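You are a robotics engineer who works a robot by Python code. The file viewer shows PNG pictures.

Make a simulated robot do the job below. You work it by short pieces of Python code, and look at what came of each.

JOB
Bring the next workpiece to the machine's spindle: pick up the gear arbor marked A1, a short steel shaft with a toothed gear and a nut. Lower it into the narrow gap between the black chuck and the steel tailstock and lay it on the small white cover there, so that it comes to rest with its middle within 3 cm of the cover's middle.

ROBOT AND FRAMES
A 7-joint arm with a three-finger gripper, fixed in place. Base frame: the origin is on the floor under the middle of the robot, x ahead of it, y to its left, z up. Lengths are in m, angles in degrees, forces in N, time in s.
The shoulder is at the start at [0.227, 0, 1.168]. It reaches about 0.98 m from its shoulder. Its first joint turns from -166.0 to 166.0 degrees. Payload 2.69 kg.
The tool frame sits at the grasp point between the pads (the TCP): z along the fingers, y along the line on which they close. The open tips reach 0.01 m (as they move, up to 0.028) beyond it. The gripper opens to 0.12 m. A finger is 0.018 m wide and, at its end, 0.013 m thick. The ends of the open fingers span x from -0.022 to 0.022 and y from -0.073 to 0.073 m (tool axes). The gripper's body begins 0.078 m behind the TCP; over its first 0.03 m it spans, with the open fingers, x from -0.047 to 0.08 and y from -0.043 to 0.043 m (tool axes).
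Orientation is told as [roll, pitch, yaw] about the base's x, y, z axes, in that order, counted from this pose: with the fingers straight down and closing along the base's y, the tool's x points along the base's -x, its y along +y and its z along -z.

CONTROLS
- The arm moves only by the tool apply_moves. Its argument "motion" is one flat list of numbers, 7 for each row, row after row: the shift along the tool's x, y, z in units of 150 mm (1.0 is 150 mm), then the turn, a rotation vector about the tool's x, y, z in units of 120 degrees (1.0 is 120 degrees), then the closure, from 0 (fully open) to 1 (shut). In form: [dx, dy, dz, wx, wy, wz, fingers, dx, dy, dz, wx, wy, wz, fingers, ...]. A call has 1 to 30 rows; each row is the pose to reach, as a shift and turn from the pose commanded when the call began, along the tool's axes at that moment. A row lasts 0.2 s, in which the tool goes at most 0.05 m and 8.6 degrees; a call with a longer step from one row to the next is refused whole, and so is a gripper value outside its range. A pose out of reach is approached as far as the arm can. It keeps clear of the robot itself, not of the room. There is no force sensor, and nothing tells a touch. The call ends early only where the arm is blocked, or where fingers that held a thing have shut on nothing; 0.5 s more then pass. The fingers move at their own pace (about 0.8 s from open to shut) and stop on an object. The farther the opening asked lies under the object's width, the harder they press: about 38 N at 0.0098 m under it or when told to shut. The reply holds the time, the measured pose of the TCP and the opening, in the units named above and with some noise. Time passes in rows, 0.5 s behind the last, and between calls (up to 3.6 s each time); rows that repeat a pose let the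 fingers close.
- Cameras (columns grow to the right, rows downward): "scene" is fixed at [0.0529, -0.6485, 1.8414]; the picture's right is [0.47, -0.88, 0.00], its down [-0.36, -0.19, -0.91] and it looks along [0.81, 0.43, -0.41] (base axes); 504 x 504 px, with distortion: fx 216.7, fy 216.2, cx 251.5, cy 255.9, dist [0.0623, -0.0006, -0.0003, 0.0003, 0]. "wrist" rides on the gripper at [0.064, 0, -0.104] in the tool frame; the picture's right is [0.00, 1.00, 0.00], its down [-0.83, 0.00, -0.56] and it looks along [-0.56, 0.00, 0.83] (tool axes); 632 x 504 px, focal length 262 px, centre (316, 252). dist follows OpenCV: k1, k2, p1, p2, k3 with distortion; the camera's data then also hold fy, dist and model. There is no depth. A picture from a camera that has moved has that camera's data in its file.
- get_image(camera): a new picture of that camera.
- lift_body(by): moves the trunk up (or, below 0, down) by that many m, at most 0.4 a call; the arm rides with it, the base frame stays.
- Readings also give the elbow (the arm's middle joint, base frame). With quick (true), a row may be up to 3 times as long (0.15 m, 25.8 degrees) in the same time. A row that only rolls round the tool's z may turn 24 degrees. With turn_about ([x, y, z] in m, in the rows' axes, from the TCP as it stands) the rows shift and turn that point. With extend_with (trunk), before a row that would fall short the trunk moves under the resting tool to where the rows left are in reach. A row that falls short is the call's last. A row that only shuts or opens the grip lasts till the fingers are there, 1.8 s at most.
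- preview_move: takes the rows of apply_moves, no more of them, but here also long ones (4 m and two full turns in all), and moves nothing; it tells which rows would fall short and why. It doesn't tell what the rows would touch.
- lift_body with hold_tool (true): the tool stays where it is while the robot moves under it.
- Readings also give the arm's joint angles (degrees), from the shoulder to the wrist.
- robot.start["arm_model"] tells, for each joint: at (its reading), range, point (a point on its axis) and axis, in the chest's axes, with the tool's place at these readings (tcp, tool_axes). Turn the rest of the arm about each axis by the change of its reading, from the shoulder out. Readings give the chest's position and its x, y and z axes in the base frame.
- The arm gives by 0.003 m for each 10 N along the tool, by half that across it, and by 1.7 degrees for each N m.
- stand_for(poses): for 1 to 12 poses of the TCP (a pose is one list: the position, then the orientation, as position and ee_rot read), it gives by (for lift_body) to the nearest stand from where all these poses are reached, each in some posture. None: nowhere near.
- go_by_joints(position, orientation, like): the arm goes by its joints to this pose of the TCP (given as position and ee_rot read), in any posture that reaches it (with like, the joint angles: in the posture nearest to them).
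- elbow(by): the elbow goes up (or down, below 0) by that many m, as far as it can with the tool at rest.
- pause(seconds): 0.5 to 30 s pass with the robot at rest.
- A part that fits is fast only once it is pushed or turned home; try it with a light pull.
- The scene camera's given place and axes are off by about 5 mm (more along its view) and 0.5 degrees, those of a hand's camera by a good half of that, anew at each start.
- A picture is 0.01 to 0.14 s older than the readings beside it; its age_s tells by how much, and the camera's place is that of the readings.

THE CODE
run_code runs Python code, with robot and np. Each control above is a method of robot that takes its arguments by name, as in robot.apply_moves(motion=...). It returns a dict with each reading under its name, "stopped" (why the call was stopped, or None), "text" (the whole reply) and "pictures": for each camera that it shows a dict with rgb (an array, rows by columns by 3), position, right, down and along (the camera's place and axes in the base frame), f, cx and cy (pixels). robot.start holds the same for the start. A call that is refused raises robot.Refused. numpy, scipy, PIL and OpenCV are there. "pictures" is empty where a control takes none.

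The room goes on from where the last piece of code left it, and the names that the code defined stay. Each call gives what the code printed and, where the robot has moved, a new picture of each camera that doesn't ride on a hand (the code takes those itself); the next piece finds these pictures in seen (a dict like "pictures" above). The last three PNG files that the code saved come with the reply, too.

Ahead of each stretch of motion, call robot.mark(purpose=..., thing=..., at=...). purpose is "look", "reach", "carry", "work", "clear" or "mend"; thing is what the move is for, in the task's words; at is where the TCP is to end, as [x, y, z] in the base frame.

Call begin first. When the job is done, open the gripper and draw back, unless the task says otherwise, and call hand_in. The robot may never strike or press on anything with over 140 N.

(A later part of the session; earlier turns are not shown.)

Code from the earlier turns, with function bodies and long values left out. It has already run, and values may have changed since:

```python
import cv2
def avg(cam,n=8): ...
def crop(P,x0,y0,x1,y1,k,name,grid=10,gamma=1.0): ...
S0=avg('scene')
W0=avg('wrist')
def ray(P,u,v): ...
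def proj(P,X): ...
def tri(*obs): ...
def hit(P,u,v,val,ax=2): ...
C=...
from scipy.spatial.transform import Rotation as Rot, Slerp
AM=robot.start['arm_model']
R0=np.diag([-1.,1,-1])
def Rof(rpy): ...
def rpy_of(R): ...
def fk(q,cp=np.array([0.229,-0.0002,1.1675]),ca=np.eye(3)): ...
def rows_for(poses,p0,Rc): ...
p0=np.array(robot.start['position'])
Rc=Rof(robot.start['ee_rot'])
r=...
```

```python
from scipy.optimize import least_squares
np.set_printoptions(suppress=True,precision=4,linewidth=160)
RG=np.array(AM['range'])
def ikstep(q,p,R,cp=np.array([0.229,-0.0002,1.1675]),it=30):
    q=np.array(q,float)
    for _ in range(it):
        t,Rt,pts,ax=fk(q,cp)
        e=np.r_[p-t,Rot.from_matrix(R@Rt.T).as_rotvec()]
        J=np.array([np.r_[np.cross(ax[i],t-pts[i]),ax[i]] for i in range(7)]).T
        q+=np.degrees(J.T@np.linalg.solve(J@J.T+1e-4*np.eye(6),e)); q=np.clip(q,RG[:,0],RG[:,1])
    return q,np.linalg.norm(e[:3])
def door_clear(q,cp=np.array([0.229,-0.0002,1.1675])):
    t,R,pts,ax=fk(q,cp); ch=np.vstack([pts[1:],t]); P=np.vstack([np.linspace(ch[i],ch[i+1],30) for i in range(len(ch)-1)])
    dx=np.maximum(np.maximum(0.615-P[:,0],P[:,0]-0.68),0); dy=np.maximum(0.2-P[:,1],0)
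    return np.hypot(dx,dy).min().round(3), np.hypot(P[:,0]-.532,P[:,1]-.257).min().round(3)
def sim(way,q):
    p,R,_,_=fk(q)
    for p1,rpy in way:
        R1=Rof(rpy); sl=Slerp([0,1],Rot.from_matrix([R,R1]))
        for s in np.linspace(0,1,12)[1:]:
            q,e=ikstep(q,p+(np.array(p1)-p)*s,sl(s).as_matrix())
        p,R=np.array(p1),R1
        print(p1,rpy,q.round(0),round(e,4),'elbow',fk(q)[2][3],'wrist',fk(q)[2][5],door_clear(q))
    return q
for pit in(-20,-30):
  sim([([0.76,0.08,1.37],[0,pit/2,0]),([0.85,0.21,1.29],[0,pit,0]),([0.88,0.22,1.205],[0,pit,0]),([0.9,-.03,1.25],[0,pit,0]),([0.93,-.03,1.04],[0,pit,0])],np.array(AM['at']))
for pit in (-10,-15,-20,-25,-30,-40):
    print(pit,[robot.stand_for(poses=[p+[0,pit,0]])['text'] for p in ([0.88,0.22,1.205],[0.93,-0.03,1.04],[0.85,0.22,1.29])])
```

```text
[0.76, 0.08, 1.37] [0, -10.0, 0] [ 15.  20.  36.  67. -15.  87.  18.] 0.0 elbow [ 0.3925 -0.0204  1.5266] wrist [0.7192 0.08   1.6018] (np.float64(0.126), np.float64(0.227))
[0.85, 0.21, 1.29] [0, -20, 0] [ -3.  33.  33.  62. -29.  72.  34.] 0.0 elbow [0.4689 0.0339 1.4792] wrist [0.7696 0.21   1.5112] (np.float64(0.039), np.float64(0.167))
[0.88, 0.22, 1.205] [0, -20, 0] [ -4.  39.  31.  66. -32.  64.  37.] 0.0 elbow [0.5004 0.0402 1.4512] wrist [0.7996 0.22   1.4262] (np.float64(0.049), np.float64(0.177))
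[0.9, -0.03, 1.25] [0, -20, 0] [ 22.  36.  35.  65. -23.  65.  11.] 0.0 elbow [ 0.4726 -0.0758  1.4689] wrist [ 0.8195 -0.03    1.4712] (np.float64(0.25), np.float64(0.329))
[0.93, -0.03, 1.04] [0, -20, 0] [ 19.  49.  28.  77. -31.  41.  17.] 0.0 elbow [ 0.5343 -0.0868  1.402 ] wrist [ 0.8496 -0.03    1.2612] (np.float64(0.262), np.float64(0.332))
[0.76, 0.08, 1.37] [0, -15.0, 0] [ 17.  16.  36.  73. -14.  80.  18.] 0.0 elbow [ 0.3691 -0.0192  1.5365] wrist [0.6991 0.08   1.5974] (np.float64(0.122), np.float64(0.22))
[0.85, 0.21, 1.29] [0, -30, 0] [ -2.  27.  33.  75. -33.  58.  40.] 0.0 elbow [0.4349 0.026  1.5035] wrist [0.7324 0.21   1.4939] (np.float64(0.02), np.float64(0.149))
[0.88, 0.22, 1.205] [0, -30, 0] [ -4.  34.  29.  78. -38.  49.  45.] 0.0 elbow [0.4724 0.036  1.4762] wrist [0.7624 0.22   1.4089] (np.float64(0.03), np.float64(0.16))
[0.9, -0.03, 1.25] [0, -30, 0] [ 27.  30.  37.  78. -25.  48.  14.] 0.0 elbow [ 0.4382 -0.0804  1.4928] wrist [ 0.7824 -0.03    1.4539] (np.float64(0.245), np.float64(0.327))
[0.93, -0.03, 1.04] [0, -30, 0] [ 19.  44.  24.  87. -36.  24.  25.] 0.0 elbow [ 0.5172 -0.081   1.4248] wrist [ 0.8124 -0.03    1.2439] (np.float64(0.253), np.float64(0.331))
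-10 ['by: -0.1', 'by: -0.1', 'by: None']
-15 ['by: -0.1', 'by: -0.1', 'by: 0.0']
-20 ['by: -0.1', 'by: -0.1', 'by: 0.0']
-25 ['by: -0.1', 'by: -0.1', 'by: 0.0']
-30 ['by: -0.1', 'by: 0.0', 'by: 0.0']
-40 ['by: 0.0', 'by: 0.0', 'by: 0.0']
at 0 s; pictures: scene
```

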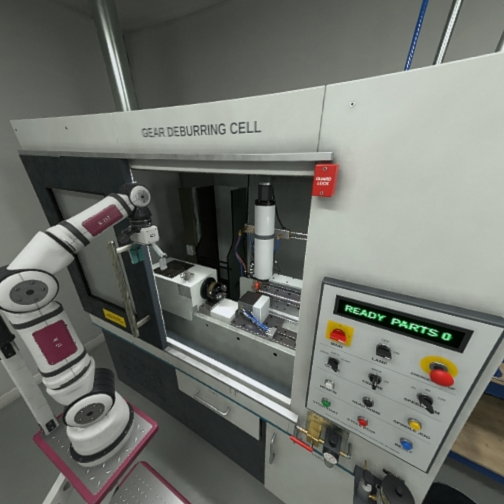

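```python
G=np.array([0.873,0.219,1.209]); axA=np.array([np.cos(np.radians(20)),0.04,-np.sin(np.radians(20))]); axA/=np.linalg.norm(axA)
def campose(p,R):
    return dict(position=np.array(p)+R@[0.064,0,-0.104],right=R@[0,1,0],down=R@[-0.8305,0,-0.557],along=R@[-0.557,0,0.8305],f=261.9,cx=316,cy=252)
for pit,rl in((-15,15),(-20,20),(-15,25),(-25,25)):
  R=Rot.from_rotvec(axA*np.radians(rl)).as_matrix()@Rof([0,pit,2]); e=rpy_of(R).round(1); print(pit,rl,e,R[:,2],R[:,1])
  sim([([0.77,0.11,1.35],list(e*.8)),(list((G-0.08*R[:,2]).round(3)),list(e)),(list(G),list(e))],np.array(AM['at']))
  print(proj(campose([0.77,0.11,1.35],Rof(e*.8)),G))
  print(robot.preview_move(motion=rows_for([([0.77,0.11,1.35],Rof(e*.8),0),(G-0.08*R[:,2],R,0),(G,R,0),(G+[0,-.02,.07],R,0),([0.9,-.03,1.2],Rof([0,pit,0]),0),([0.925,-.03,1.045],Rof([0,pit,0]),0)],p0,Rc))['text'])
for q4 in (2,10,20,30,40,50,60,70):
    q=np.array(AM['at']);q[3]=q4;pts=fk(q)[2];print(q4,np.linalg.norm(pts[5]-pts[1]))
```

```text
-15 15 [ 14.5 -13.8  -6.8] [ 0.259   0.2214 -0.9402] [0.0549 0.9684 0.2431]
[0.77, 0.11, 1.35] [np.float64(11.600000000000001), np.float64(-11.040000000000001), np.float64(-5.44)] [17. 19. 35. 72. -4. 77. 20.] 0.0 elbow [ 0.3875 -0.0253  1.5286] wrist [0.7216 0.0671 1.5763] (np.float64(0.127), np.float64(0.236))
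[np.float64(0.852), np.float64(0.201), np.float64(1.284)] [np.float64(14.5), np.float64(-13.8), np.float64(-6.8)] [  3.  34.  33.  63. -12.  69.  30.] 0.0 elbow [0.4725 0.0067 1.4782] wrist [0.7911 0.1489 1.5053] (np.float64(0.095), np.float64(0.211))
[np.float64(0.873), np.float64(0.219), np.float64(1.209)] [np.float64(14.5), np.float64(-13.8), np.float64(-6.8)] [  1.  39.  32.  67. -15.  61.  32.] 0.0 elbow [0.4985 0.0137 1.4555] wrist [0.8121 0.1669 1.4303] (np.float64(0.092), np.float64(0.212))
[[388.76   208.5643]]
every row is in reach
-20 20 [ 19.7 -17.7 -11.3] [ 0.3461  0.2746 -0.8971] [0.0844 0.9432 0.3213]
[0.77, 0.11, 1.35] [np.float64(15.76), np.float64(-14.16), np.float64(-9.040000000000001)] [19. 16. 35. 78.  0. 70. 20.] 0.0 elbow [ 0.3665 -0.0257  1.5371] wrist [0.7053 0.0556 1.5697] (np.float64(0.127), np.float64(0.238))
[np.float64(0.845), np.float64(0.197), np.float64(1.281)] [np.float64(19.7), np.float64(-17.7), np.float64(-11.3)] [ 7. 28. 33. 74. -8. 57. 31.] 0.0 elbow [ 0.4419 -0.0054  1.5001] wrist [0.7635 0.1324 1.4922] (np.float64(0.096), np.float64(0.21))
[np.float64(0.873), np.float64(0.219), np.float64(1.209)] [np.float64(19.7), np.float64(-17.7), np.float64(-11.3)] [  3.  35.  31.  75. -11.  50.  33.] 0.0 elbow [0.4793 0.0052 1.4728] wrist [0.7915 0.1544 1.4202] (np.float64(0.092), np.float64(0.211))
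[[382.2206 192.7152]]
every row is in reach
-15 25 [ 23.9 -11.9 -12.3] [ 0.2699  0.3563 -0.8946] [0.1133 0.9108 0.3969]
[0.77, 0.11, 1.35] [np.float64(19.12), np.float64(-9.520000000000001), np.float64(-9.840000000000002)] [19. 18. 34. 75.  4. 74. 19.] 0.0 elbow [ 0.3803 -0.0315  1.5312] wrist [0.7206 0.0403 1.5694] (np.float64(0.127), np.float64(0.254))
[np.float64(0.851), np.float64(0.19), np.float64(1.281)] [np.float64(23.9), np.float64(-11.9), np.float64(-12.3)] [ 8. 31. 33. 69. -1. 62. 27.] 0.0 elbow [ 0.4587 -0.0139  1.4884] wrist [0.7874 0.1063 1.4916] (np.float64(0.127), np.float64(0.235))
[np.float64(0.873), np.float64(0.219), np.float64(1.209)] [np.float64(23.9), np.float64(-11.9), np.float64(-12.3)] [ 5. 37. 31. 71. -4. 54. 29.] 0.0 elbow [ 0.4905 -0.0021  1.4632] wrist [0.8094 0.1353 1.4196] (np.float64(0.114), np.float64(0.229))
[[373.7998 201.493 ]]
every row is in reach
-25 25 [ 25.2 -21.  -16.6] [ 0.4318  0.3146 -0.8453] [0.1133 0.9108 0.3969]
[0.77, 0.11, 1.35] [np.float64(20.16), np.float64(-16.8), np.float64(-13.280000000000001)] [21. 13. 34. 83.  5. 64. 19.] 0.0 elbow [ 0.3468 -0.024   1.544 ] wrist [0.6893 0.0457 1.5616] (np.float64(0.126), np.float64(0.24))
[np.float64(0.838), np.float64(0.194), np.float64(1.277)] [np.float64(25.2), np.float64(-21.0), np.float64(-16.6)] [10. 23. 32. 83. -3. 46. 31.] 0.0 elbow [ 0.4143 -0.0112  1.5162] wrist [0.7363 0.1197 1.4759] (np.float64(0.096), np.float64(0.207))
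[np.float64(0.873), np.float64(0.219), np.float64(1.209)] [np.float64(25.2), np.float64(-21.0), np.float64(-16.6)] [ 4. 31. 29. 82. -8. 39. 34.] 0.0 elbow [0.462  0.001  1.4863] wrist [0.7713 0.1447 1.4079] (np.float64(0.09), np.float64(0.208))
[[375.425  176.8867]]
every row is in reach
2 0.7413087128790167
10 0.7439796274027405
20 0.7422393529047074
30 0.7348703570754498
40 0.7219293384524501
50 0.7035159300631209
60 0.6797720465109689
70 0.6508809808518585
at 0 s; pictures: scene
```

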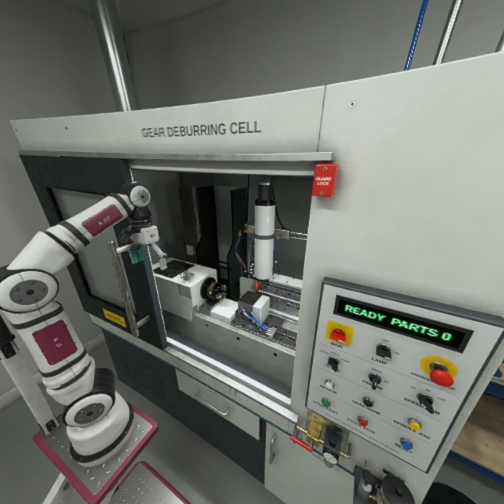

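```python
cmd={'p':np.array(robot.start['position']),'R':Rof(robot.start['ee_rot']),'g':0.0}
last=robot.start
def move(p1,R1,g1=None,n=None,via=None,vmax=0.035):
    global last
    p0,Rc,g0=cmd['p'],cmd['R'],cmd['g']; p1=np.array(p1,float); g1=g0 if g1 is None else g1
    ctrl=[p0]+[np.array(v,float) for v in (via or [])]+[p1]
    def bez(s):
        P=list(ctrl)
        while len(P)>1: P=[(1-s)*a+s*b for a,b in zip(P,P[1:])]
        return P[0]
    ss=np.linspace(0,1,200); pts=np.array([bez(s) for s in ss]); L=np.r_[0,np.cumsum(np.linalg.norm(np.diff(pts,axis=0),axis=1))]
    ang=np.degrees(Rot.from_matrix(Rc.T@R1).magnitude())
    if n is None: n=int(max(3,np.ceil(L[-1]*1.5/vmax),np.ceil(ang*1.5/7)))
    sl=Slerp([0,1],Rot.from_matrix([Rc,R1])); poses=[]
    for i in range(1,n+1):
        t=i/n; u=3*t*t-2*t**3; s=np.interp(u*L[-1],L,ss) if L[-1]>1e-6 else u
        poses.append((bez(s),sl(min(u,1)).as_matrix(),g0+(g1-g0)*u))
    last=robot.apply_moves(motion=rows_for(poses,p0,Rc))
    cmd.update(p=p1,R=R1,g=g1); print(last['text'],last['stopped'])
    return last
robot.mark(purpose="reach",thing="gear arbor A1",at=[0.873,0.219,1.209])
r=move([0.785,0.13,1.33],Rof([12,-9,-4]),vmax=0.045)
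print(door_clear(r['joint angles'],np.array(r['chest position'])))
W1=avg('wrist'); S1=avg('scene')
crop(W1,0,0,632,504,2,'w.png',grid=20)
u,v=proj(W1,G)[0].astype(int); crop(W1,u-65,v-65,u+65,v+55,9,'w2.png')
```

```text
clock: 3.4
position: [0.7832, 0.1306, 1.3303]
ee_rot: [12.0, -8.9, -4.0]
opening: 0.1201
joint angles: [12.2, 23.3, 33.0, 69.0, -4.4, 78.4, 20.6]
elbow: [0.4108, -0.0202, 1.5162]
joints allow a turn about the tool's z of: [160.0, -220.0]
trunk travel left (down, up): [-0.465, 0.121]
chest position: [0.2293, -0.0002, 1.1675]
chest axes: [[1.0, 0.0, -0.0007], [0.0, 1.0, -0.0003], [0.0007, 0.0003, 1.0]] None
(np.float64(0.126), np.float64(0.233))
at 3 s; pictures: scene, w.png, w2.png
```

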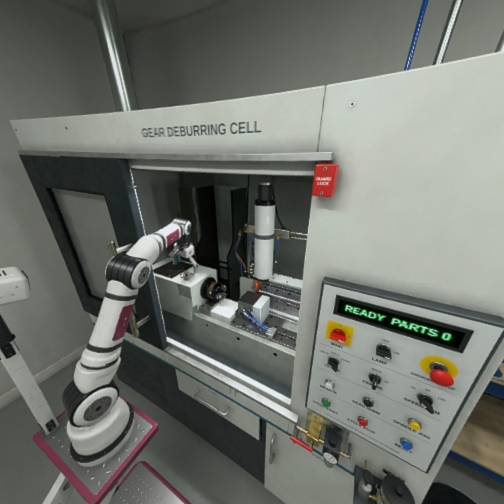

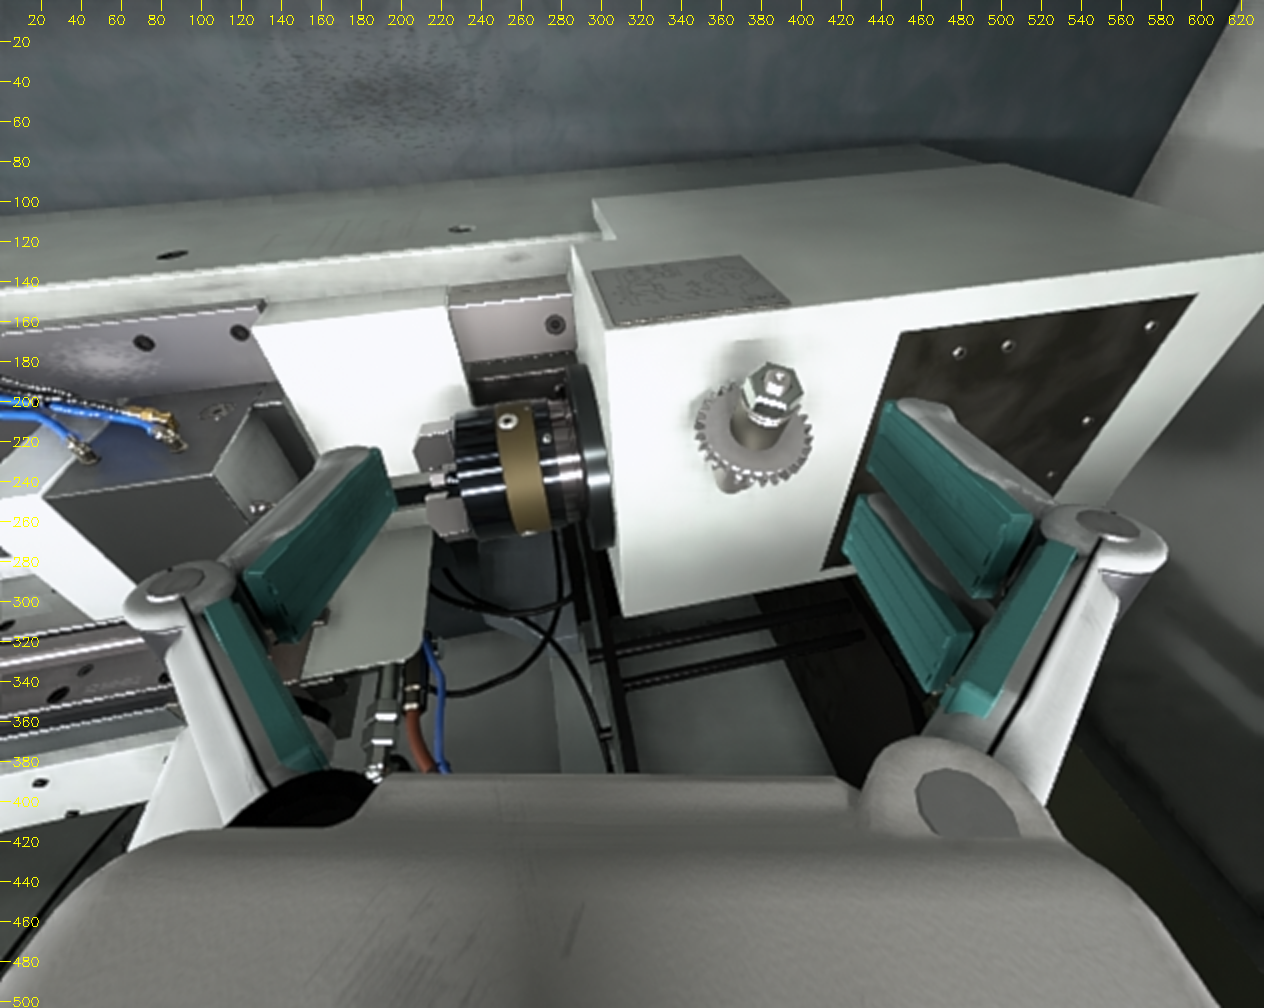

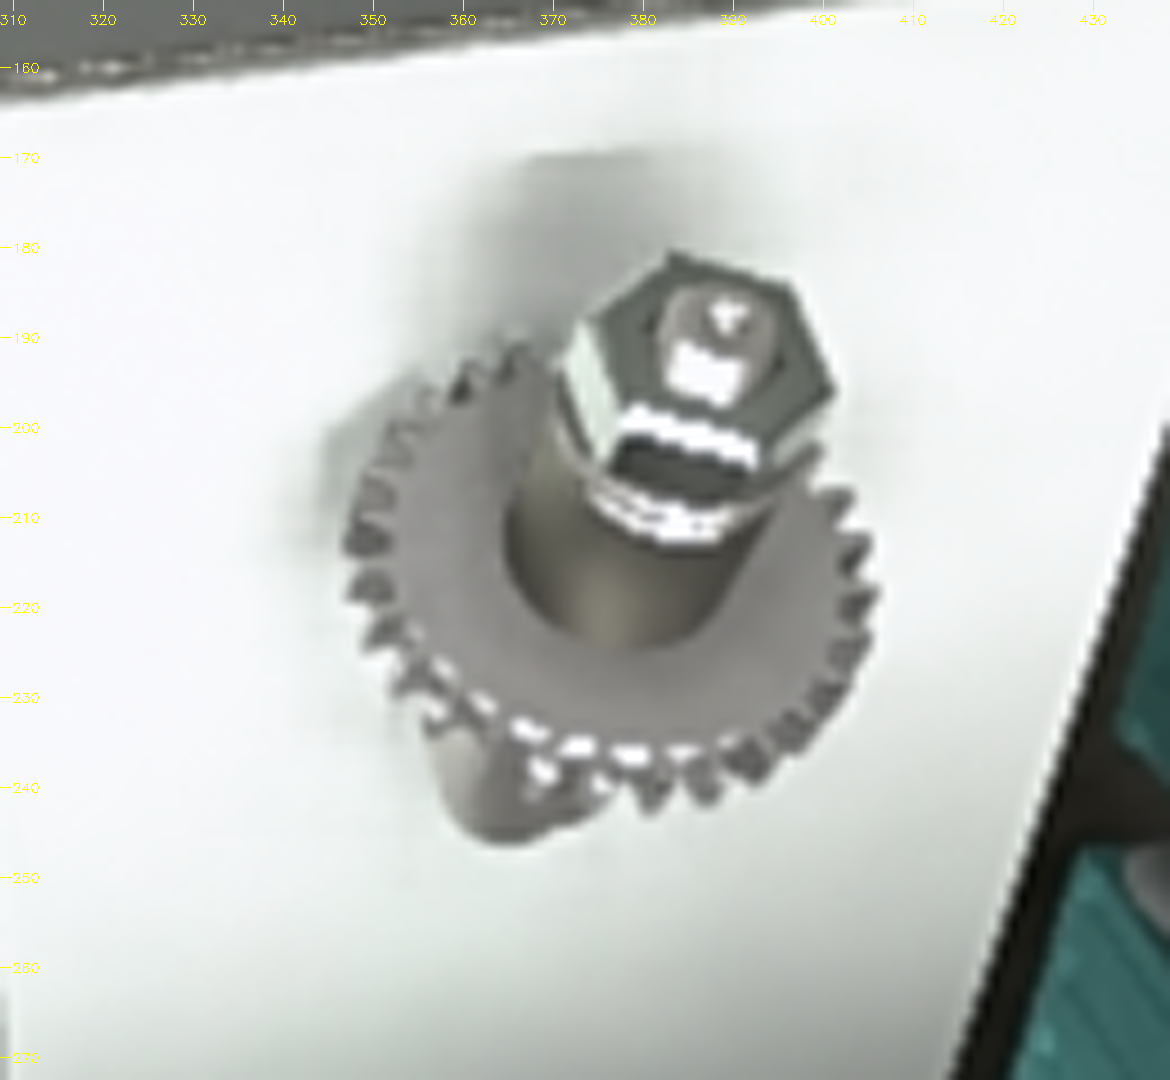

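```python
print({k:v for k,v in W1.items() if k!='rgb'})
print('hs front',tri((W0,380,287.3),(W1,303.5,163.5)),tri((W0,380,287.3),(W1,303.5,163.5),(S0,190,286.7)))
print('hs back',tri((W0,367,356.5),(W1,312,307.5)),tri((W0,367,356.5),(W1,312,307.5),(S0,216,268.5)))
print('plate',tri((W0,431.5,354),(W1,410,285)))
print('cov FL',tri((W0,331.5,259.5),(W1,223,152.5)),tri((W0,331.5,259.5),(W1,223,152.5),(S0,210.2,310.8)))
print('cov FR',tri((W0,282.5,259.5),(W1,126,162.5)),tri((W0,282.5,259.5),(W1,126,162.5),(S0,229.1,317.6)))
print('tip',tri((W0,419.8,306.7),(W1,389.7,187.7)),tri((W0,419.8,306.7),(W1,389.7,187.7),(S0,180,274.5)))
print('nut face',tri((W0,419,308),(W1,387.8,192.3),(S0,181,274.5)))
print('gear',tri((W0,413.7,315.3),(W1,377.3,214.3)),tri((W0,413.7,315.3),(W1,377.3,214.3),(S0,186.2,275.4)))
print('end',tri((W0,405.8,325),(W1,364.5,240),(S0,193,274)))
crop(W1,90,135,320,300,6,'w.png',gamma=.8)
crop(W1,335,170,415,255,14,'w2.png',gamma=1.2)
crop(S1,90,190,250,330,8,'s.png')
```

```text
{'position': array([0.7036, 0.1139, 1.4213]), 'right': array([0.028 , 0.9778, 0.2074]), 'down': array([ 0.7261, -0.1625,  0.6681]), 'along': array([ 0.687 ,  0.1319, -0.7145]), 'f': 261.9, 'cx': 316.0, 'cy': 252.0, 'age_s': 0.04}
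hs front (array([0.818 , 0.1485, 1.176 ]), [0.0017, 0.0017]) (array([0.8178, 0.1487, 1.1756]), [0.002, 0.0015, 0.0008])
hs back (array([1.0856, 0.1514, 1.1598]), [0.0003, 0.0003]) (array([1.0588, 0.1472, 1.1786]), [0.0018, 0.0016, 0.0007])
plate (array([1.0189, 0.2988, 1.1987]), [0.0002, 0.0002])
cov FL (array([0.8612, 0.0531, 1.0135]), [0.0008, 0.0008]) (array([0.8599, 0.0536, 1.0136]), [0.0018, 0.0007, 0.0022])
cov FR (array([ 0.8602, -0.0812,  1.0148]), [0.0012, 0.0012]) (array([ 0.8585, -0.0802,  1.0162]), [0.002, 0.0007, 0.0018])
tip (array([0.8265, 0.219 , 1.2256]), [0.0013, 0.0013]) (array([0.8187, 0.2141, 1.2355]), [0.0023, 0.0017, 0.0009])
nut face (array([0.8263, 0.2153, 1.2313]), [0.0021, 0.0013, 0.0008])
gear (array([0.864 , 0.2178, 1.2135]), [0.0007, 0.0007]) (array([0.872 , 0.2229, 1.2034]), [0.0022, 0.0008, 0.002])
end (array([0.9228, 0.2196, 1.1874]), [0.0014, 0.001, 0.0006])
at 3 s; pictures: w.png, w2.png, s.png
```

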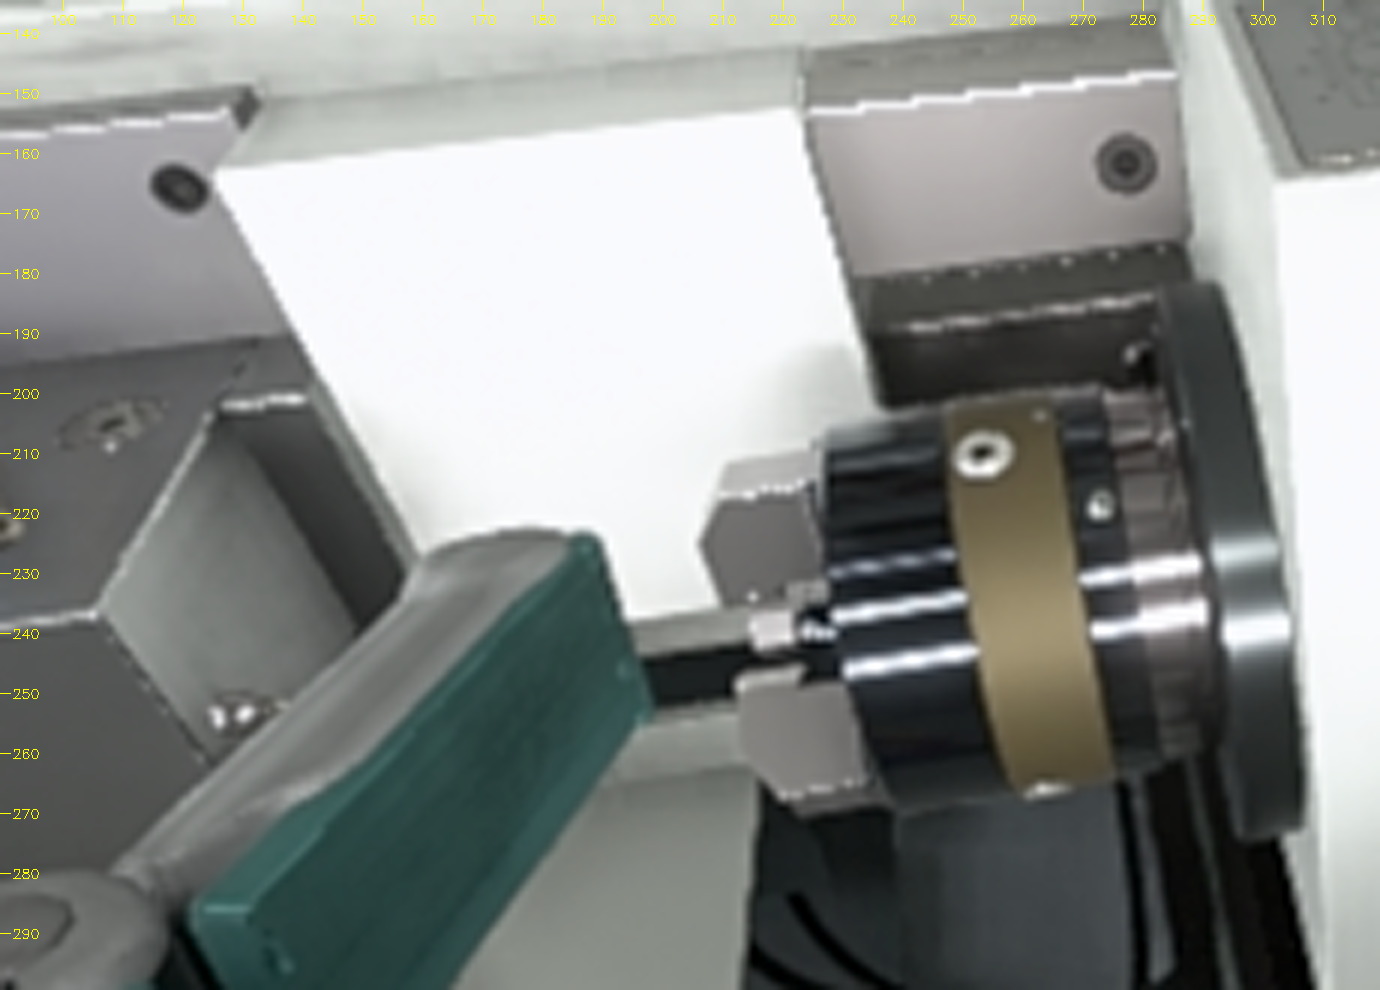

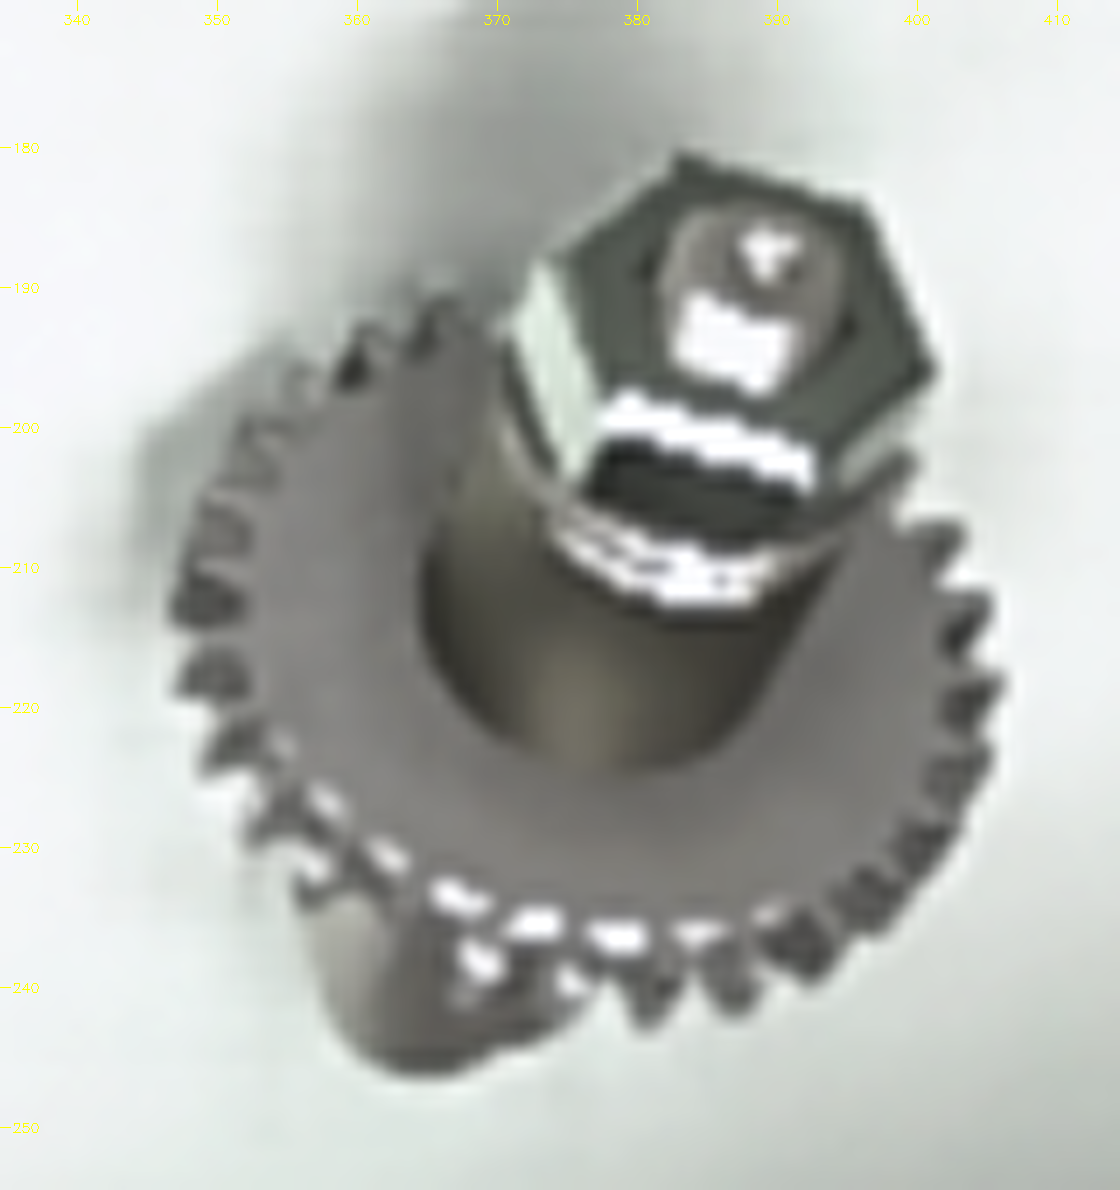

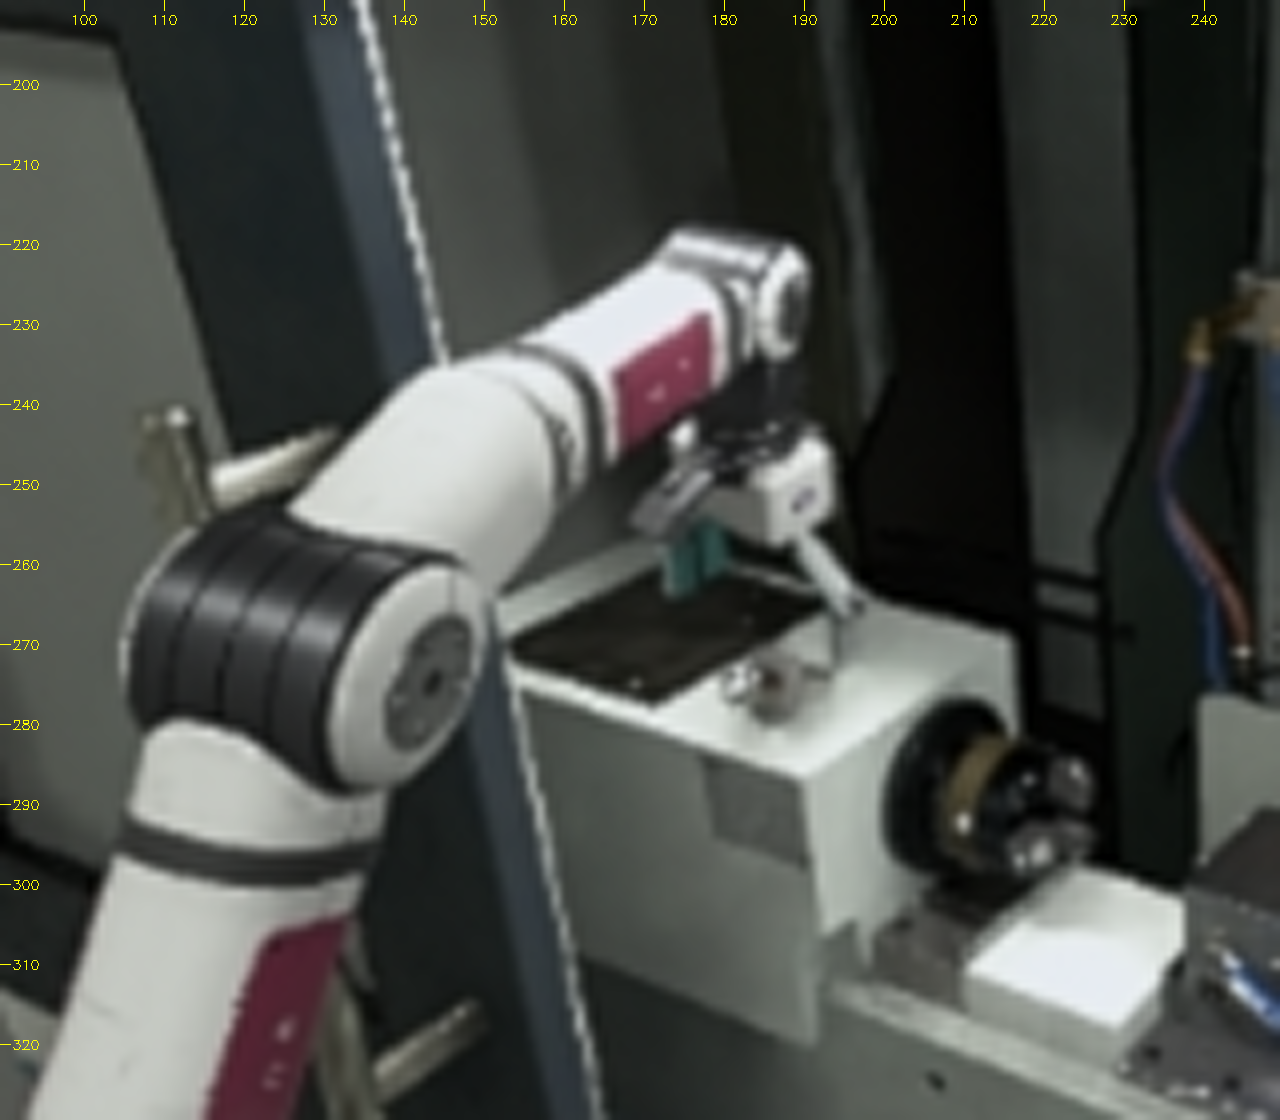

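```python
views={'W0':W0,'W1':W1,'S0':S0}
obs={
'hsF':{'W0':(380,287.3),'W1':(303,163.8),'S0':(190,286.7)},
'hsB':{'W0':(367,356.5),'W1':(312,307.5),'S0':(216,268.5)},
'plB':{'W0':(431.5,354),'W1':(410,285),'S0':(194.7,265)},
'plF':{'W1':(450.3,165.5),'S0':(171.3,278.2)},
'plF2':{'W1':(599,146),'S0':(152.3,271.3)},
'cFL':{'W0':(331.5,259.5),'W1':(223,152.5),'S0':(210.2,310.8)},
'cFR':{'W0':(282.3,259.3),'W1':(125,163.2),'S0':(229.3,317.8)},
'tFL':{'W0':(271,298),'W1':(106,237),'S0':(237.6,300.3)},
'tFM':{'W0':(233,298),'W1':(21,247.5),'S0':(252.6,305.3)},
'h1':{'W0':(261,233.7),'W1':(85.5,127),'S0':(237.6,338)},
'h2':{'W0':(335.6,234.3),'W1':(230,114.3),'S0':(206.5,324.7)},
'scr':{'W0':(345,295.4),'W1':(253.3,210),'S0':(209.9,292.2)},
'b1':{'W0':(276,257.8),'W1':(119.2,165.8),'S0':(233.4,321.2)},
'b2':{'W0':(253,257.6),'W1':(71.5,171),'S0':(243.4,324.8)},
'b3':{'W0':(359,266.6),'W1':(277.2,161.7),'S0':(202.3,305.2)},
}
def corr(P,e):
    B=np.c_[P['right'],P['down'],P['along']]; U,_,Vt=np.linalg.svd(B); B=U@Vt
    Q=dict(P); Q['position']=np.array(P['position'])+B@e[:3]; B2=B@Rot.from_rotvec(e[3:]).as_matrix()
    Q['right'],Q['down'],Q['along']=B2.T; return Q
same_z=[('hsF','hsB'),('plB','plF'),('plF','plF2'),('cFL','cFR'),('tFL','tFM'),('h1','h2'),('b1','b2')]
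def bundle():
    names=list(obs); X0=[tri(*[(views[v],*uv) for v,uv in obs[n].items()])[0] for n in names]
    wv=[v for v in views if v[0]=='W']
    def cams(x):
        c={v:corr(views[v],x[:6]+x[12+6*i:18+6*i]) for i,v in enumerate(wv)}; c['S0']=corr(S0,x[6:12]); return c
    o=12+6*len(wv)
    def f(x):
        c=cams(x); X=dict(zip(names,x[o:].reshape(-1,3))); r=[]
        for n in names:
            for v,uv in obs[n].items(): r+=list((proj(c[v],X[n])[0]-uv)/0.5)
        for a,b in same_z: r.append((X[a][2]-X[b][2])/0.001)
        r+=list(x[:6]/[.003,.003,.004,.005,.005,.005])+list(x[6:12]/[.005,.005,.008,.009,.009,.009])
        for i in range(len(wv)): r+=list(x[12+6*i:18+6*i]/[.001,.001,.001,.002,.002,.002])
        return np.array(r)
    s=least_squares(f,np.r_[np.zeros(o),np.ravel(X0)],x_scale=0.003,loss='soft_l1')
    sd=np.sqrt(np.diag(np.linalg.inv(s.jac.T@s.jac)))
    print('cost',s.cost,'wrist',s.x[:6],'scene',s.x[6:12])
    X=dict(zip(names,s.x[o:].reshape(-1,3)))
    for n,d in zip(names,sd[o:].reshape(-1,3)): print(n,X[n],d)
    return cams(s.x),X,s.x
CM,XP,xs=bundle()
zc=XP['cFL'][2]
print('cover back',hit(CM['W0'],285.5,299.5,zc),hit(CM['W1'],200,237.5,zc),hit(CM['W1'],200,243,zc),hit(CM['S0'],224,297.4,zc))
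# chuck: tangent rays in the xz-plane
T=[('W0',335,289),('W0',335,323.7),('W1',238,203.3),('W1',248,268.3),('S0',219,282),('S0',212,298.7)]
def f(x):
    r=[]
    for v,a,b in T:
        o,d=ray(CM[v],a,b); d2=d[[0,2]]/np.linalg.norm(d[[0,2]]); w=x[:2]-o[[0,2]]; r.append(abs(w[0]*d2[1]-w[1]*d2[0])-x[2])
    return r
s=least_squares(f,[.94,1.1,.047]);print(s.x,s.fun)
for uv in [(206,225),(209,217),(210,212),(225,215),(212,249),(213,259),(219,267),(233,265),(214,240),(227,236)]: print(uv,hit(CM['W1'],*uv,1.10),hit(CM['W1'],*uv,1.12))
print(hit(CM['W0'],317.3,306,1.11),hit(CM['W0'],330,306,1.12))
print('tail knob',tri((CM['W0'],275,306),(CM['W1'],129,253)),hit(CM['W1'],133,252,1.095),hit(CM['W1'],127,202,.912,0),hit(CM['W1'],140,201,.912,0))
```

```text
cost 12.1308926723439 wrist [ 0.0006  0.0006 -0.0004 -0.0003  0.0005 -0.001 ] scene [ 0.0013 -0.0002 -0.0033  0.0052 -0.0015 -0.0023]
hsF [0.8162 0.1489 1.18  ] [0.0041 0.0035 0.0053]
hsB [1.0577 0.1484 1.18  ] [0.0063 0.0039 0.0053]
plB [1.0399 0.3114 1.1849] [0.0094 0.0062 0.0074]
plF [0.8357 0.3104 1.1849] [0.0052 0.0062 0.0074]
plF2 [0.8354 0.5042 1.185 ] [0.0054 0.0113 0.0075]
cFL [0.8587 0.0544 1.0198] [0.0045 0.0038 0.0055]
cFR [ 0.8587 -0.08    1.0198] [0.0045 0.0039 0.0054]
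tFL [ 0.9139 -0.1028  1.1123] [0.0044 0.0037 0.0049]
tFM [ 0.912  -0.1988  1.1123] [0.0045 0.004  0.0049]
h1 [ 0.8318 -0.1504  0.9289] [0.0047 0.0042 0.0059]
h2 [0.8324 0.0689 0.929 ] [0.0047 0.004  0.006 ]
scr [0.9061 0.0864 1.1097] [0.0049 0.0036 0.0059]
b1 [ 0.8705 -0.1008  0.9962] [0.0046 0.0039 0.0055]
b2 [ 0.8705 -0.1655  0.9962] [0.0046 0.004  0.0055]
b3 [0.8824 0.1316 1.0192] [0.005  0.0039 0.0068]
cover back [ 1.0086 -0.08    1.0198] [ 1.0065 -0.0256  1.0198] [ 1.0191 -0.0296  1.0198] [1.0085 0.06   1.0198]
[0.9626 1.0918 0.0505] [-0.0045 -0.0044  0.0003 -0.0004  0.0049  0.0042]
(206, 225) [0.926  0.0169 1.1   ] [0.9122 0.0229 1.12  ]
(209, 217) [0.9136 0.0247 1.1   ] [0.9005 0.0302 1.12  ]
(210, 212) [0.9059 0.0283 1.1   ] [0.8933 0.0336 1.12  ]
(225, 215) [0.914  0.0462 1.1   ] [0.9009 0.0504 1.12  ]
(212, 249) [0.9711 0.0119 1.1   ] [0.9545 0.0183 1.12  ]
(213, 259) [0.9917 0.0075 1.1   ] [0.9738 0.0141 1.12  ]
(219, 267) [1.0111 0.0114 1.1   ] [0.992  0.0178 1.12  ]
(233, 265) [1.0118 0.0336 1.1   ] [0.9927 0.0386 1.12  ]
(214, 240) [0.9546 0.0197 1.1   ] [0.939  0.0255 1.12  ]
(227, 236) [0.9508 0.0396 1.1   ] [0.9355 0.0442 1.12  ]
[0.9439 0.0158 1.11  ] [0.9335 0.0483 1.12  ]
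tail knob (array([ 0.9525, -0.0967,  1.1025]), [0.0003, 0.0003]) [ 0.958  -0.0961  1.095 ] [ 0.912  -0.1001  1.0314] [ 0.912  -0.0812  1.0334]
at 3 s; pictures: none, as the robot has not moved
```

```python
def boxpts(x,y,z,st=0.004):
    g=[np.linspace(a,b,max(2,int(abs(b-a)/st)+1)) for a,b in (x,y,z)]
    P=np.array(np.meshgrid(*g)).reshape(3,-1).T
    m=np.zeros(len(P),bool)
    for i,(a,b) in enumerate((x,y,z)): m|=np.isclose(P[:,i],a)|np.isclose(P[:,i],b)
    return P[m]
def hand(w):
    h=w/2; tip=0.028-0.06*(1-np.sqrt(1-((h-0.017)/0.06)**2)); kz=tip-0.05
    P=[boxpts((-.022,.022),(h,h+.014),(kz,tip)),boxpts((-.009,.009),(-h-.014,-h),(kz,tip)),
       boxpts((-.025,.025),(h,h+.019),(kz-.008,kz+.008)),boxpts((-.012,.012),(-h-.019,-h),(kz-.008,kz+.008)),
       boxpts((-.047,.08),(-.043,.043),(-.125,-.078)),boxpts((.06,.11),(-.035,.035),(-.15,-.09))]
    for s in np.linspace(0,1,8):
        y=h+.019+(0.038-h-.019)*s; z=kz+(-.085-kz)*s
        P+= [boxpts((-.025,.025),(y-.01,y),(z,z+.001)),boxpts((-.012,.012),(-y,-y+.01),(z,z+.001))]
    return np.vstack(P)
def dbox(P,lo,hi):
    d=np.maximum(np.array(lo)-P,P-np.array(hi)); return np.linalg.norm(np.maximum(d,0),axis=1)+np.minimum(d.max(1),0)
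def dcyl(P,r,y0):
    d=np.c_[np.hypot(P[:,0]-.957,P[:,2]-1.092)-r,y0-P[:,1]]; return np.linalg.norm(np.maximum(d,0),axis=1)+np.minimum(d.max(1),0)
def clear(P):
    return dict(chuck=min(dcyl(P,.053,.044).min(),dcyl(P,.049,.025).min(),dcyl(P,.042,.019).min(),dcyl(P,.034,.014).min(),dcyl(P,.08,.125).min()),
      tail=min(dbox(P,(.912,-.25,.9),(1.03,-.102,1.113)).min(),dbox(P,(.945,-.11,1.07),(1.01,-.09,1.108)).min(),dbox(P,(.912,-.11,.9),(1.03,-.081,1.033)).min()),
      cover=dbox(P,(.858,-.08,.9),(1.009,.055,1.02)).min(),head=dbox(P,(.816,.148,.9),(1.058,.55,1.182)).min())
H=hand(0.072)
def Rpl(pit,rl,yaw,tilt=24):
    a=np.array([np.cos(np.radians(tilt)),0,-np.sin(np.radians(tilt))])
    return Rot.from_euler('z',yaw,degrees=True).as_matrix()@Rot.from_rotvec(a*np.radians(rl)).as_matrix()@Rof([0,pit,0])
CMID=np.array([.934,-.013])
for pit in (-10,-15,-20,-25,-30):
  for rad in (0.012,0.018):
    best=[]
    for rl in (0,5,10,15,20,25):
      for yaw in (-20,-10,0,10,20,30):
        R=Rpl(pit,rl,yaw); HP=(H-[0,0,.012])@R.T
        for an in (0,20,40,60,80):
            g=np.r_[CMID+rad*np.array([-np.sin(np.radians(an)),-np.cos(np.radians(an))]),1.048]
            c=clear(HP+g); best.append((round(min(c['chuck'],c['tail']),4),rl,yaw,an,round(c['cover'],3)))
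    print(pit,rad,[tuple(map(float,b)) for b in sorted(best)[::-1][:4]])
```

```text
-10 0.012 [(-0.0058, 25.0, 0.0, 20.0, -0.004), (-0.006, 25.0, 0.0, 0.0, -0.004), (-0.006, 20.0, 0.0, 0.0, -0.001), (-0.0061, 25.0, -10.0, 20.0, -0.004)]
-10 0.018 [(-0.0014, 25.0, 0.0, 0.0, -0.004), (-0.0016, 25.0, 0.0, 20.0, -0.004), (-0.0017, 20.0, 0.0, 20.0, -0.001), (-0.0017, 20.0, 0.0, 0.0, -0.001)]
-15 0.012 [(-0.0039, 0.0, 30.0, 60.0, 0.01), (-0.0046, 0.0, 30.0, 40.0, 0.01), (-0.0048, 0.0, 30.0, 80.0, 0.01), (-0.0056, 5.0, 30.0, 60.0, 0.009)]
-15 0.018 [(-0.0004, 0.0, 30.0, 40.0, 0.01), (-0.0007, 0.0, 30.0, 60.0, 0.01), (-0.001, 0.0, 30.0, 20.0, 0.01), (-0.0013, 10.0, 30.0, 40.0, 0.005)]
-20 0.012 [(-0.0022, 0.0, 30.0, 60.0, 0.008), (-0.0024, 0.0, 30.0, 80.0, 0.008), (-0.0031, 0.0, 30.0, 40.0, 0.008), (-0.004, 5.0, 30.0, 80.0, 0.009)]
-20 0.018 [(0.0015, 0.0, 30.0, 60.0, 0.008), (0.0015, 0.0, 30.0, 40.0, 0.008), (0.001, 0.0, 30.0, 80.0, 0.008), (0.0005, 0.0, 30.0, 20.0, 0.008)]
-25 0.012 [(-0.0006, 0.0, 30.0, 60.0, 0.007), (-0.0008, 0.0, 30.0, 80.0, 0.007), (-0.0015, 0.0, 30.0, 40.0, 0.007), (-0.0025, 5.0, 30.0, 80.0, 0.009)]
-25 0.018 [(0.0045, 0.0, 30.0, 60.0, 0.007), (0.0036, 0.0, 30.0, 80.0, 0.007), (0.0036, 0.0, 30.0, 40.0, 0.007), (0.0021, 0.0, 30.0, 20.0, 0.007)]
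-30 0.012 [(0.0002, 0.0, 30.0, 80.0, 0.006), (0.0002, 0.0, 30.0, 60.0, 0.006), (-0.0003, 0.0, 30.0, 40.0, 0.006), (-0.0016, 0.0, 30.0, 20.0, 0.006)]
-30 0.018 [(0.0052, 0.0, 30.0, 60.0, 0.006), (0.0044, 0.0, 30.0, 40.0, 0.006), (0.0042, 0.0, 30.0, 80.0, 0.006), (0.0023, 5.0, 30.0, 60.0, 0.008)]
at 3 s; pictures: none, as the robot has not moved
```

```python
tip=tri((CM['W0'],419.8,306.7),(CM['W1'],389.7,187.7),(CM['S0'],180,274.5));nut=tri((CM['W0'],419,308),(CM['W1'],387.5,192),(CM['S0'],181,274.5))
gf=tri((CM['W0'],413.7,315.3),(CM['W1'],377.3,213.5),(CM['S0'],186.2,275.4));end=tri((CM['W0'],405.8,325),(CM['W1'],364.5,240),(CM['S0'],193,274))
print(tip,nut,gf,end,sep='\n')
a=end[0]-tip[0];print(np.linalg.norm(a),np.degrees(np.arcsin(a[2]/np.linalg.norm(a))),np.degrees(np.arctan2(a[1],a[0])))
a/=np.linalg.norm(a)
H=hand(0.048)
for pit in (-5,-10,-15):
  for rl in (5,10,15):
    for yaw in (0,10):
      R=Rpl(pit,rl,yaw); ay=Rot.from_euler('z',yaw,degrees=True).apply([np.cos(.42),0,-np.sin(.42)])
      print(pit,rl,yaw,[{k:round(float(v),3) for k,v in clear((H-[0,0,.012])@R.T+np.array([.935,y,1.049])-0.03*ay).items()} for y in (-.015,-.022)])
Cg=gf[0]-0.03*a
for pit in (-5,-8,-12):
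    R=Rpl(pit,15,2); T=Cg-0.012*R[:,2]; e=rpy_of(R).round(1); print(pit,e,T)
    sim([((T-.075*R[:,2]).round(3),e),(T.round(3),e)],np.array(last['joint angles']))
    print(robot.preview_move(motion=rows_for([(T-.075*R[:,2],R,0),(T,R,0),(T+[0,-.01,.05],R,0),([0.87,-.02,1.26],R,0),([0.9,-.03,1.18],R,0),([0.907,-.025,1.07],R,0)],cmd['p'],cmd['R']))['text'])
```

```text
(array([0.8148, 0.2119, 1.2425]), [0.0035, 0.0018, 0.0021])
(array([0.8219, 0.2128, 1.2387]), [0.0033, 0.0012, 0.0023])
(array([0.8666, 0.2203, 1.2112]), [0.0007, 0.0008, 0.0004])
(array([0.9178, 0.2177, 1.1948]), [0.0009, 0.0016, 0.0019])
0.11365707193131443 -24.814608388136765 3.222960604952369
-5 5 0 [{'chuck': -0.009, 'tail': 0.031, 'cover': 0.022, 'head': 0.121}, {'chuck': -0.004, 'tail': 0.024, 'cover': 0.022, 'head': 0.128}]
-5 5 10 [{'chuck': -0.005, 'tail': 0.026, 'cover': 0.022, 'head': 0.124}, {'chuck': -0.002, 'tail': 0.02, 'cover': 0.022, 'head': 0.131}]
-5 10 0 [{'chuck': -0.007, 'tail': 0.031, 'cover': 0.019, 'head': 0.121}, {'chuck': -0.001, 'tail': 0.024, 'cover': 0.019, 'head': 0.128}]
-5 10 10 [{'chuck': -0.003, 'tail': 0.027, 'cover': 0.019, 'head': 0.126}, {'chuck': 0.001, 'tail': 0.02, 'cover': 0.019, 'head': 0.133}]
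-5 15 0 [{'chuck': -0.004, 'tail': 0.032, 'cover': 0.016, 'head': 0.12}, {'chuck': 0.001, 'tail': 0.025, 'cover': 0.016, 'head': 0.127}]
-5 15 10 [{'chuck': -0.003, 'tail': 0.028, 'cover': 0.016, 'head': 0.126}, {'chuck': 0.003, 'tail': 0.021, 'cover': 0.016, 'head': 0.133}]
-10 5 0 [{'chuck': -0.006, 'tail': 0.031, 'cover': 0.021, 'head': 0.121}, {'chuck': -0.004, 'tail': 0.024, 'cover': 0.021, 'head': 0.128}]
-10 5 10 [{'chuck': -0.004, 'tail': 0.026, 'cover': 0.021, 'head': 0.125}, {'chuck': 0.001, 'tail': 0.02, 'cover': 0.021, 'head': 0.132}]
-10 10 0 [{'chuck': -0.007, 'tail': 0.031, 'cover': 0.019, 'head': 0.121}, {'chuck': -0.001, 'tail': 0.024, 'cover': 0.019, 'head': 0.128}]
-10 10 10 [{'chuck': -0.001, 'tail': 0.027, 'cover': 0.019, 'head': 0.126}, {'chuck': 0.001, 'tail': 0.02, 'cover': 0.019, 'head': 0.133}]
-10 15 0 [{'chuck': -0.004, 'tail': 0.032, 'cover': 0.016, 'head': 0.12}, {'chuck': 0.001, 'tail': 0.025, 'cover': 0.016, 'head': 0.127}]
-10 15 10 [{'chuck': -0.002, 'tail': 0.028, 'cover': 0.016, 'head': 0.127}, {'chuck': 0.003, 'tail': 0.021, 'cover': 0.016, 'head': 0.134}]
-15 5 0 [{'chuck': -0.006, 'tail': 0.031, 'cover': 0.021, 'head': 0.121}, {'chuck': -0.003, 'tail': 0.024, 'cover': 0.021, 'head': 0.128}]
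-15 5 10 [{'chuck': -0.004, 'tail': 0.026, 'cover': 0.021, 'head': 0.125}, {'chuck': 0.003, 'tail': 0.019, 'cover': 0.021, 'head': 0.132}]
-15 10 0 [{'chuck': -0.004, 'tail': 0.031, 'cover': 0.018, 'head': 0.121}, {'chuck': -0.0, 'tail': 0.025, 'cover': 0.018, 'head': 0.128}]
-15 10 10 [{'chuck': -0.001, 'tail': 0.027, 'cover': 0.018, 'head': 0.126}, {'chuck': 0.003, 'tail': 0.02, 'cover': 0.018, 'head': 0.133}]
-15 15 0 [{'chuck': -0.004, 'tail': 0.032, 'cover': 0.015, 'head': 0.12}, {'chuck': 0.001, 'tail': 0.025, 'cover': 0.015, 'head': 0.127}]
-15 15 10 [{'chuck': -0.001, 'tail': 0.028, 'cover': 0.015, 'head': 0.127}, {'chuck': 0.003, 'tail': 0.021, 'cover': 0.015, 'head': 0.134}]
-5 [13.7 -4.1 -5.2] [0.8383 0.216  1.2354]
[0.831 0.199 1.308] [13.7 -4.1 -5.2] [ 0. 37. 32. 50. -9. 86. 29.] 0.0 elbow [0.4921 0.0187 1.4612] wrist [0.8097 0.145  1.5361] (np.float64(0.103), np.float64(0.214))
[0.838 0.216 1.235] [13.7 -4.1 -5.2] [ 1. 38. 31. 61. -9. 75. 30.] 0.0 elbow [0.4983 0.017  1.4555] wrist [0.8167 0.162  1.4631] (np.float64(0.095), np.float64(0.212))
every row is in reach
-8 [13.8 -7.  -5.9] [0.8377 0.2161 1.2354]
[0.827 0.199 1.308] [13.8 -7.  -5.9] [ 1. 34. 32. 56. -9. 81. 29.] 0.0 elbow [0.4752 0.0133 1.4758] wrist [0.7936 0.146  1.5349] (np.float64(0.096), np.float64(0.21))
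[0.838 0.216 1.235] [13.8 -7.  -5.9] [  1.  36.  31.  65. -10.  70.  30.] 0.0 elbow [0.4877 0.0147 1.4653] wrist [0.8046 0.163  1.4619] (np.float64(0.09), np.float64(0.208))
every row is in reach
-12 [ 13.9 -10.9  -6.9] [0.8369 0.2162 1.2352]
[0.821 0.2   1.307] [ 13.9 -10.9  -6.9] [ 3. 30. 32. 64. -9. 74. 30.] 0.0 elbow [0.4531 0.009  1.4925] wrist [0.7714 0.1491 1.5314] (np.float64(0.085), np.float64(0.2))
[0.837 0.216 1.235] [ 13.9 -10.9  -6.9] [  1.  34.  31.  70. -11.  64.  31.] 0.0 elbow [0.4728 0.0128 1.4777] wrist [0.7874 0.1651 1.4594] (np.float64(0.081), np.float64(0.2))
every row is in reach
at 3 s; pictures: scene
```

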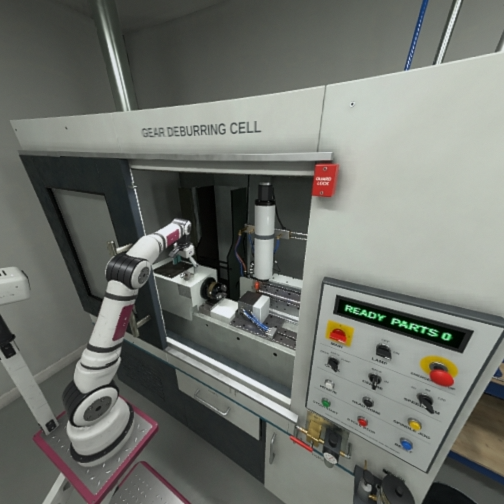

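```python
Rg=Rpl(-8,15,2); Tg=Cg-0.012*Rg[:,2]
robot.mark(purpose="reach",thing="gear arbor A1",at=[float(x) for x in Tg.round(3)])
r=move(Tg-0.068*Rg[:,2],Rg,0.5,vmax=0.03)
print(door_clear(r['joint angles'],np.array(r['chest position'])))
W2=avg('wrist'); S2=avg('scene')
crop(W2,0,0,632,504,2,'w.png',grid=20)
crop(W2,245,120,395,290,7,'w2.png')
crop(S2,130,210,250,320,10,'s.png')
```

```text
clock: 4.9
position: [0.8265, 0.2016, 1.3024]
ee_rot: [13.8, -7.2, -5.9]
opening: 0.06
joint angles: [2.3, 33.9, 33.2, 57.5, -9.6, 79.8, 29.7]
elbow: [0.4706, 0.0107, 1.4757]
joints allow a turn about the tool's z of: [150.0, -220.0]
trunk travel left (down, up): [-0.465, 0.121]
chest position: [0.2292, -0.0, 1.1676]
chest axes: [[1.0, 0.0, -0.0008], [0.0, 1.0, -0.0004], [0.0008, 0.0004, 1.0]] None
(np.float64(0.095), np.float64(0.21))
at 5 s; pictures: scene, w.png, w2.png, s.png
```

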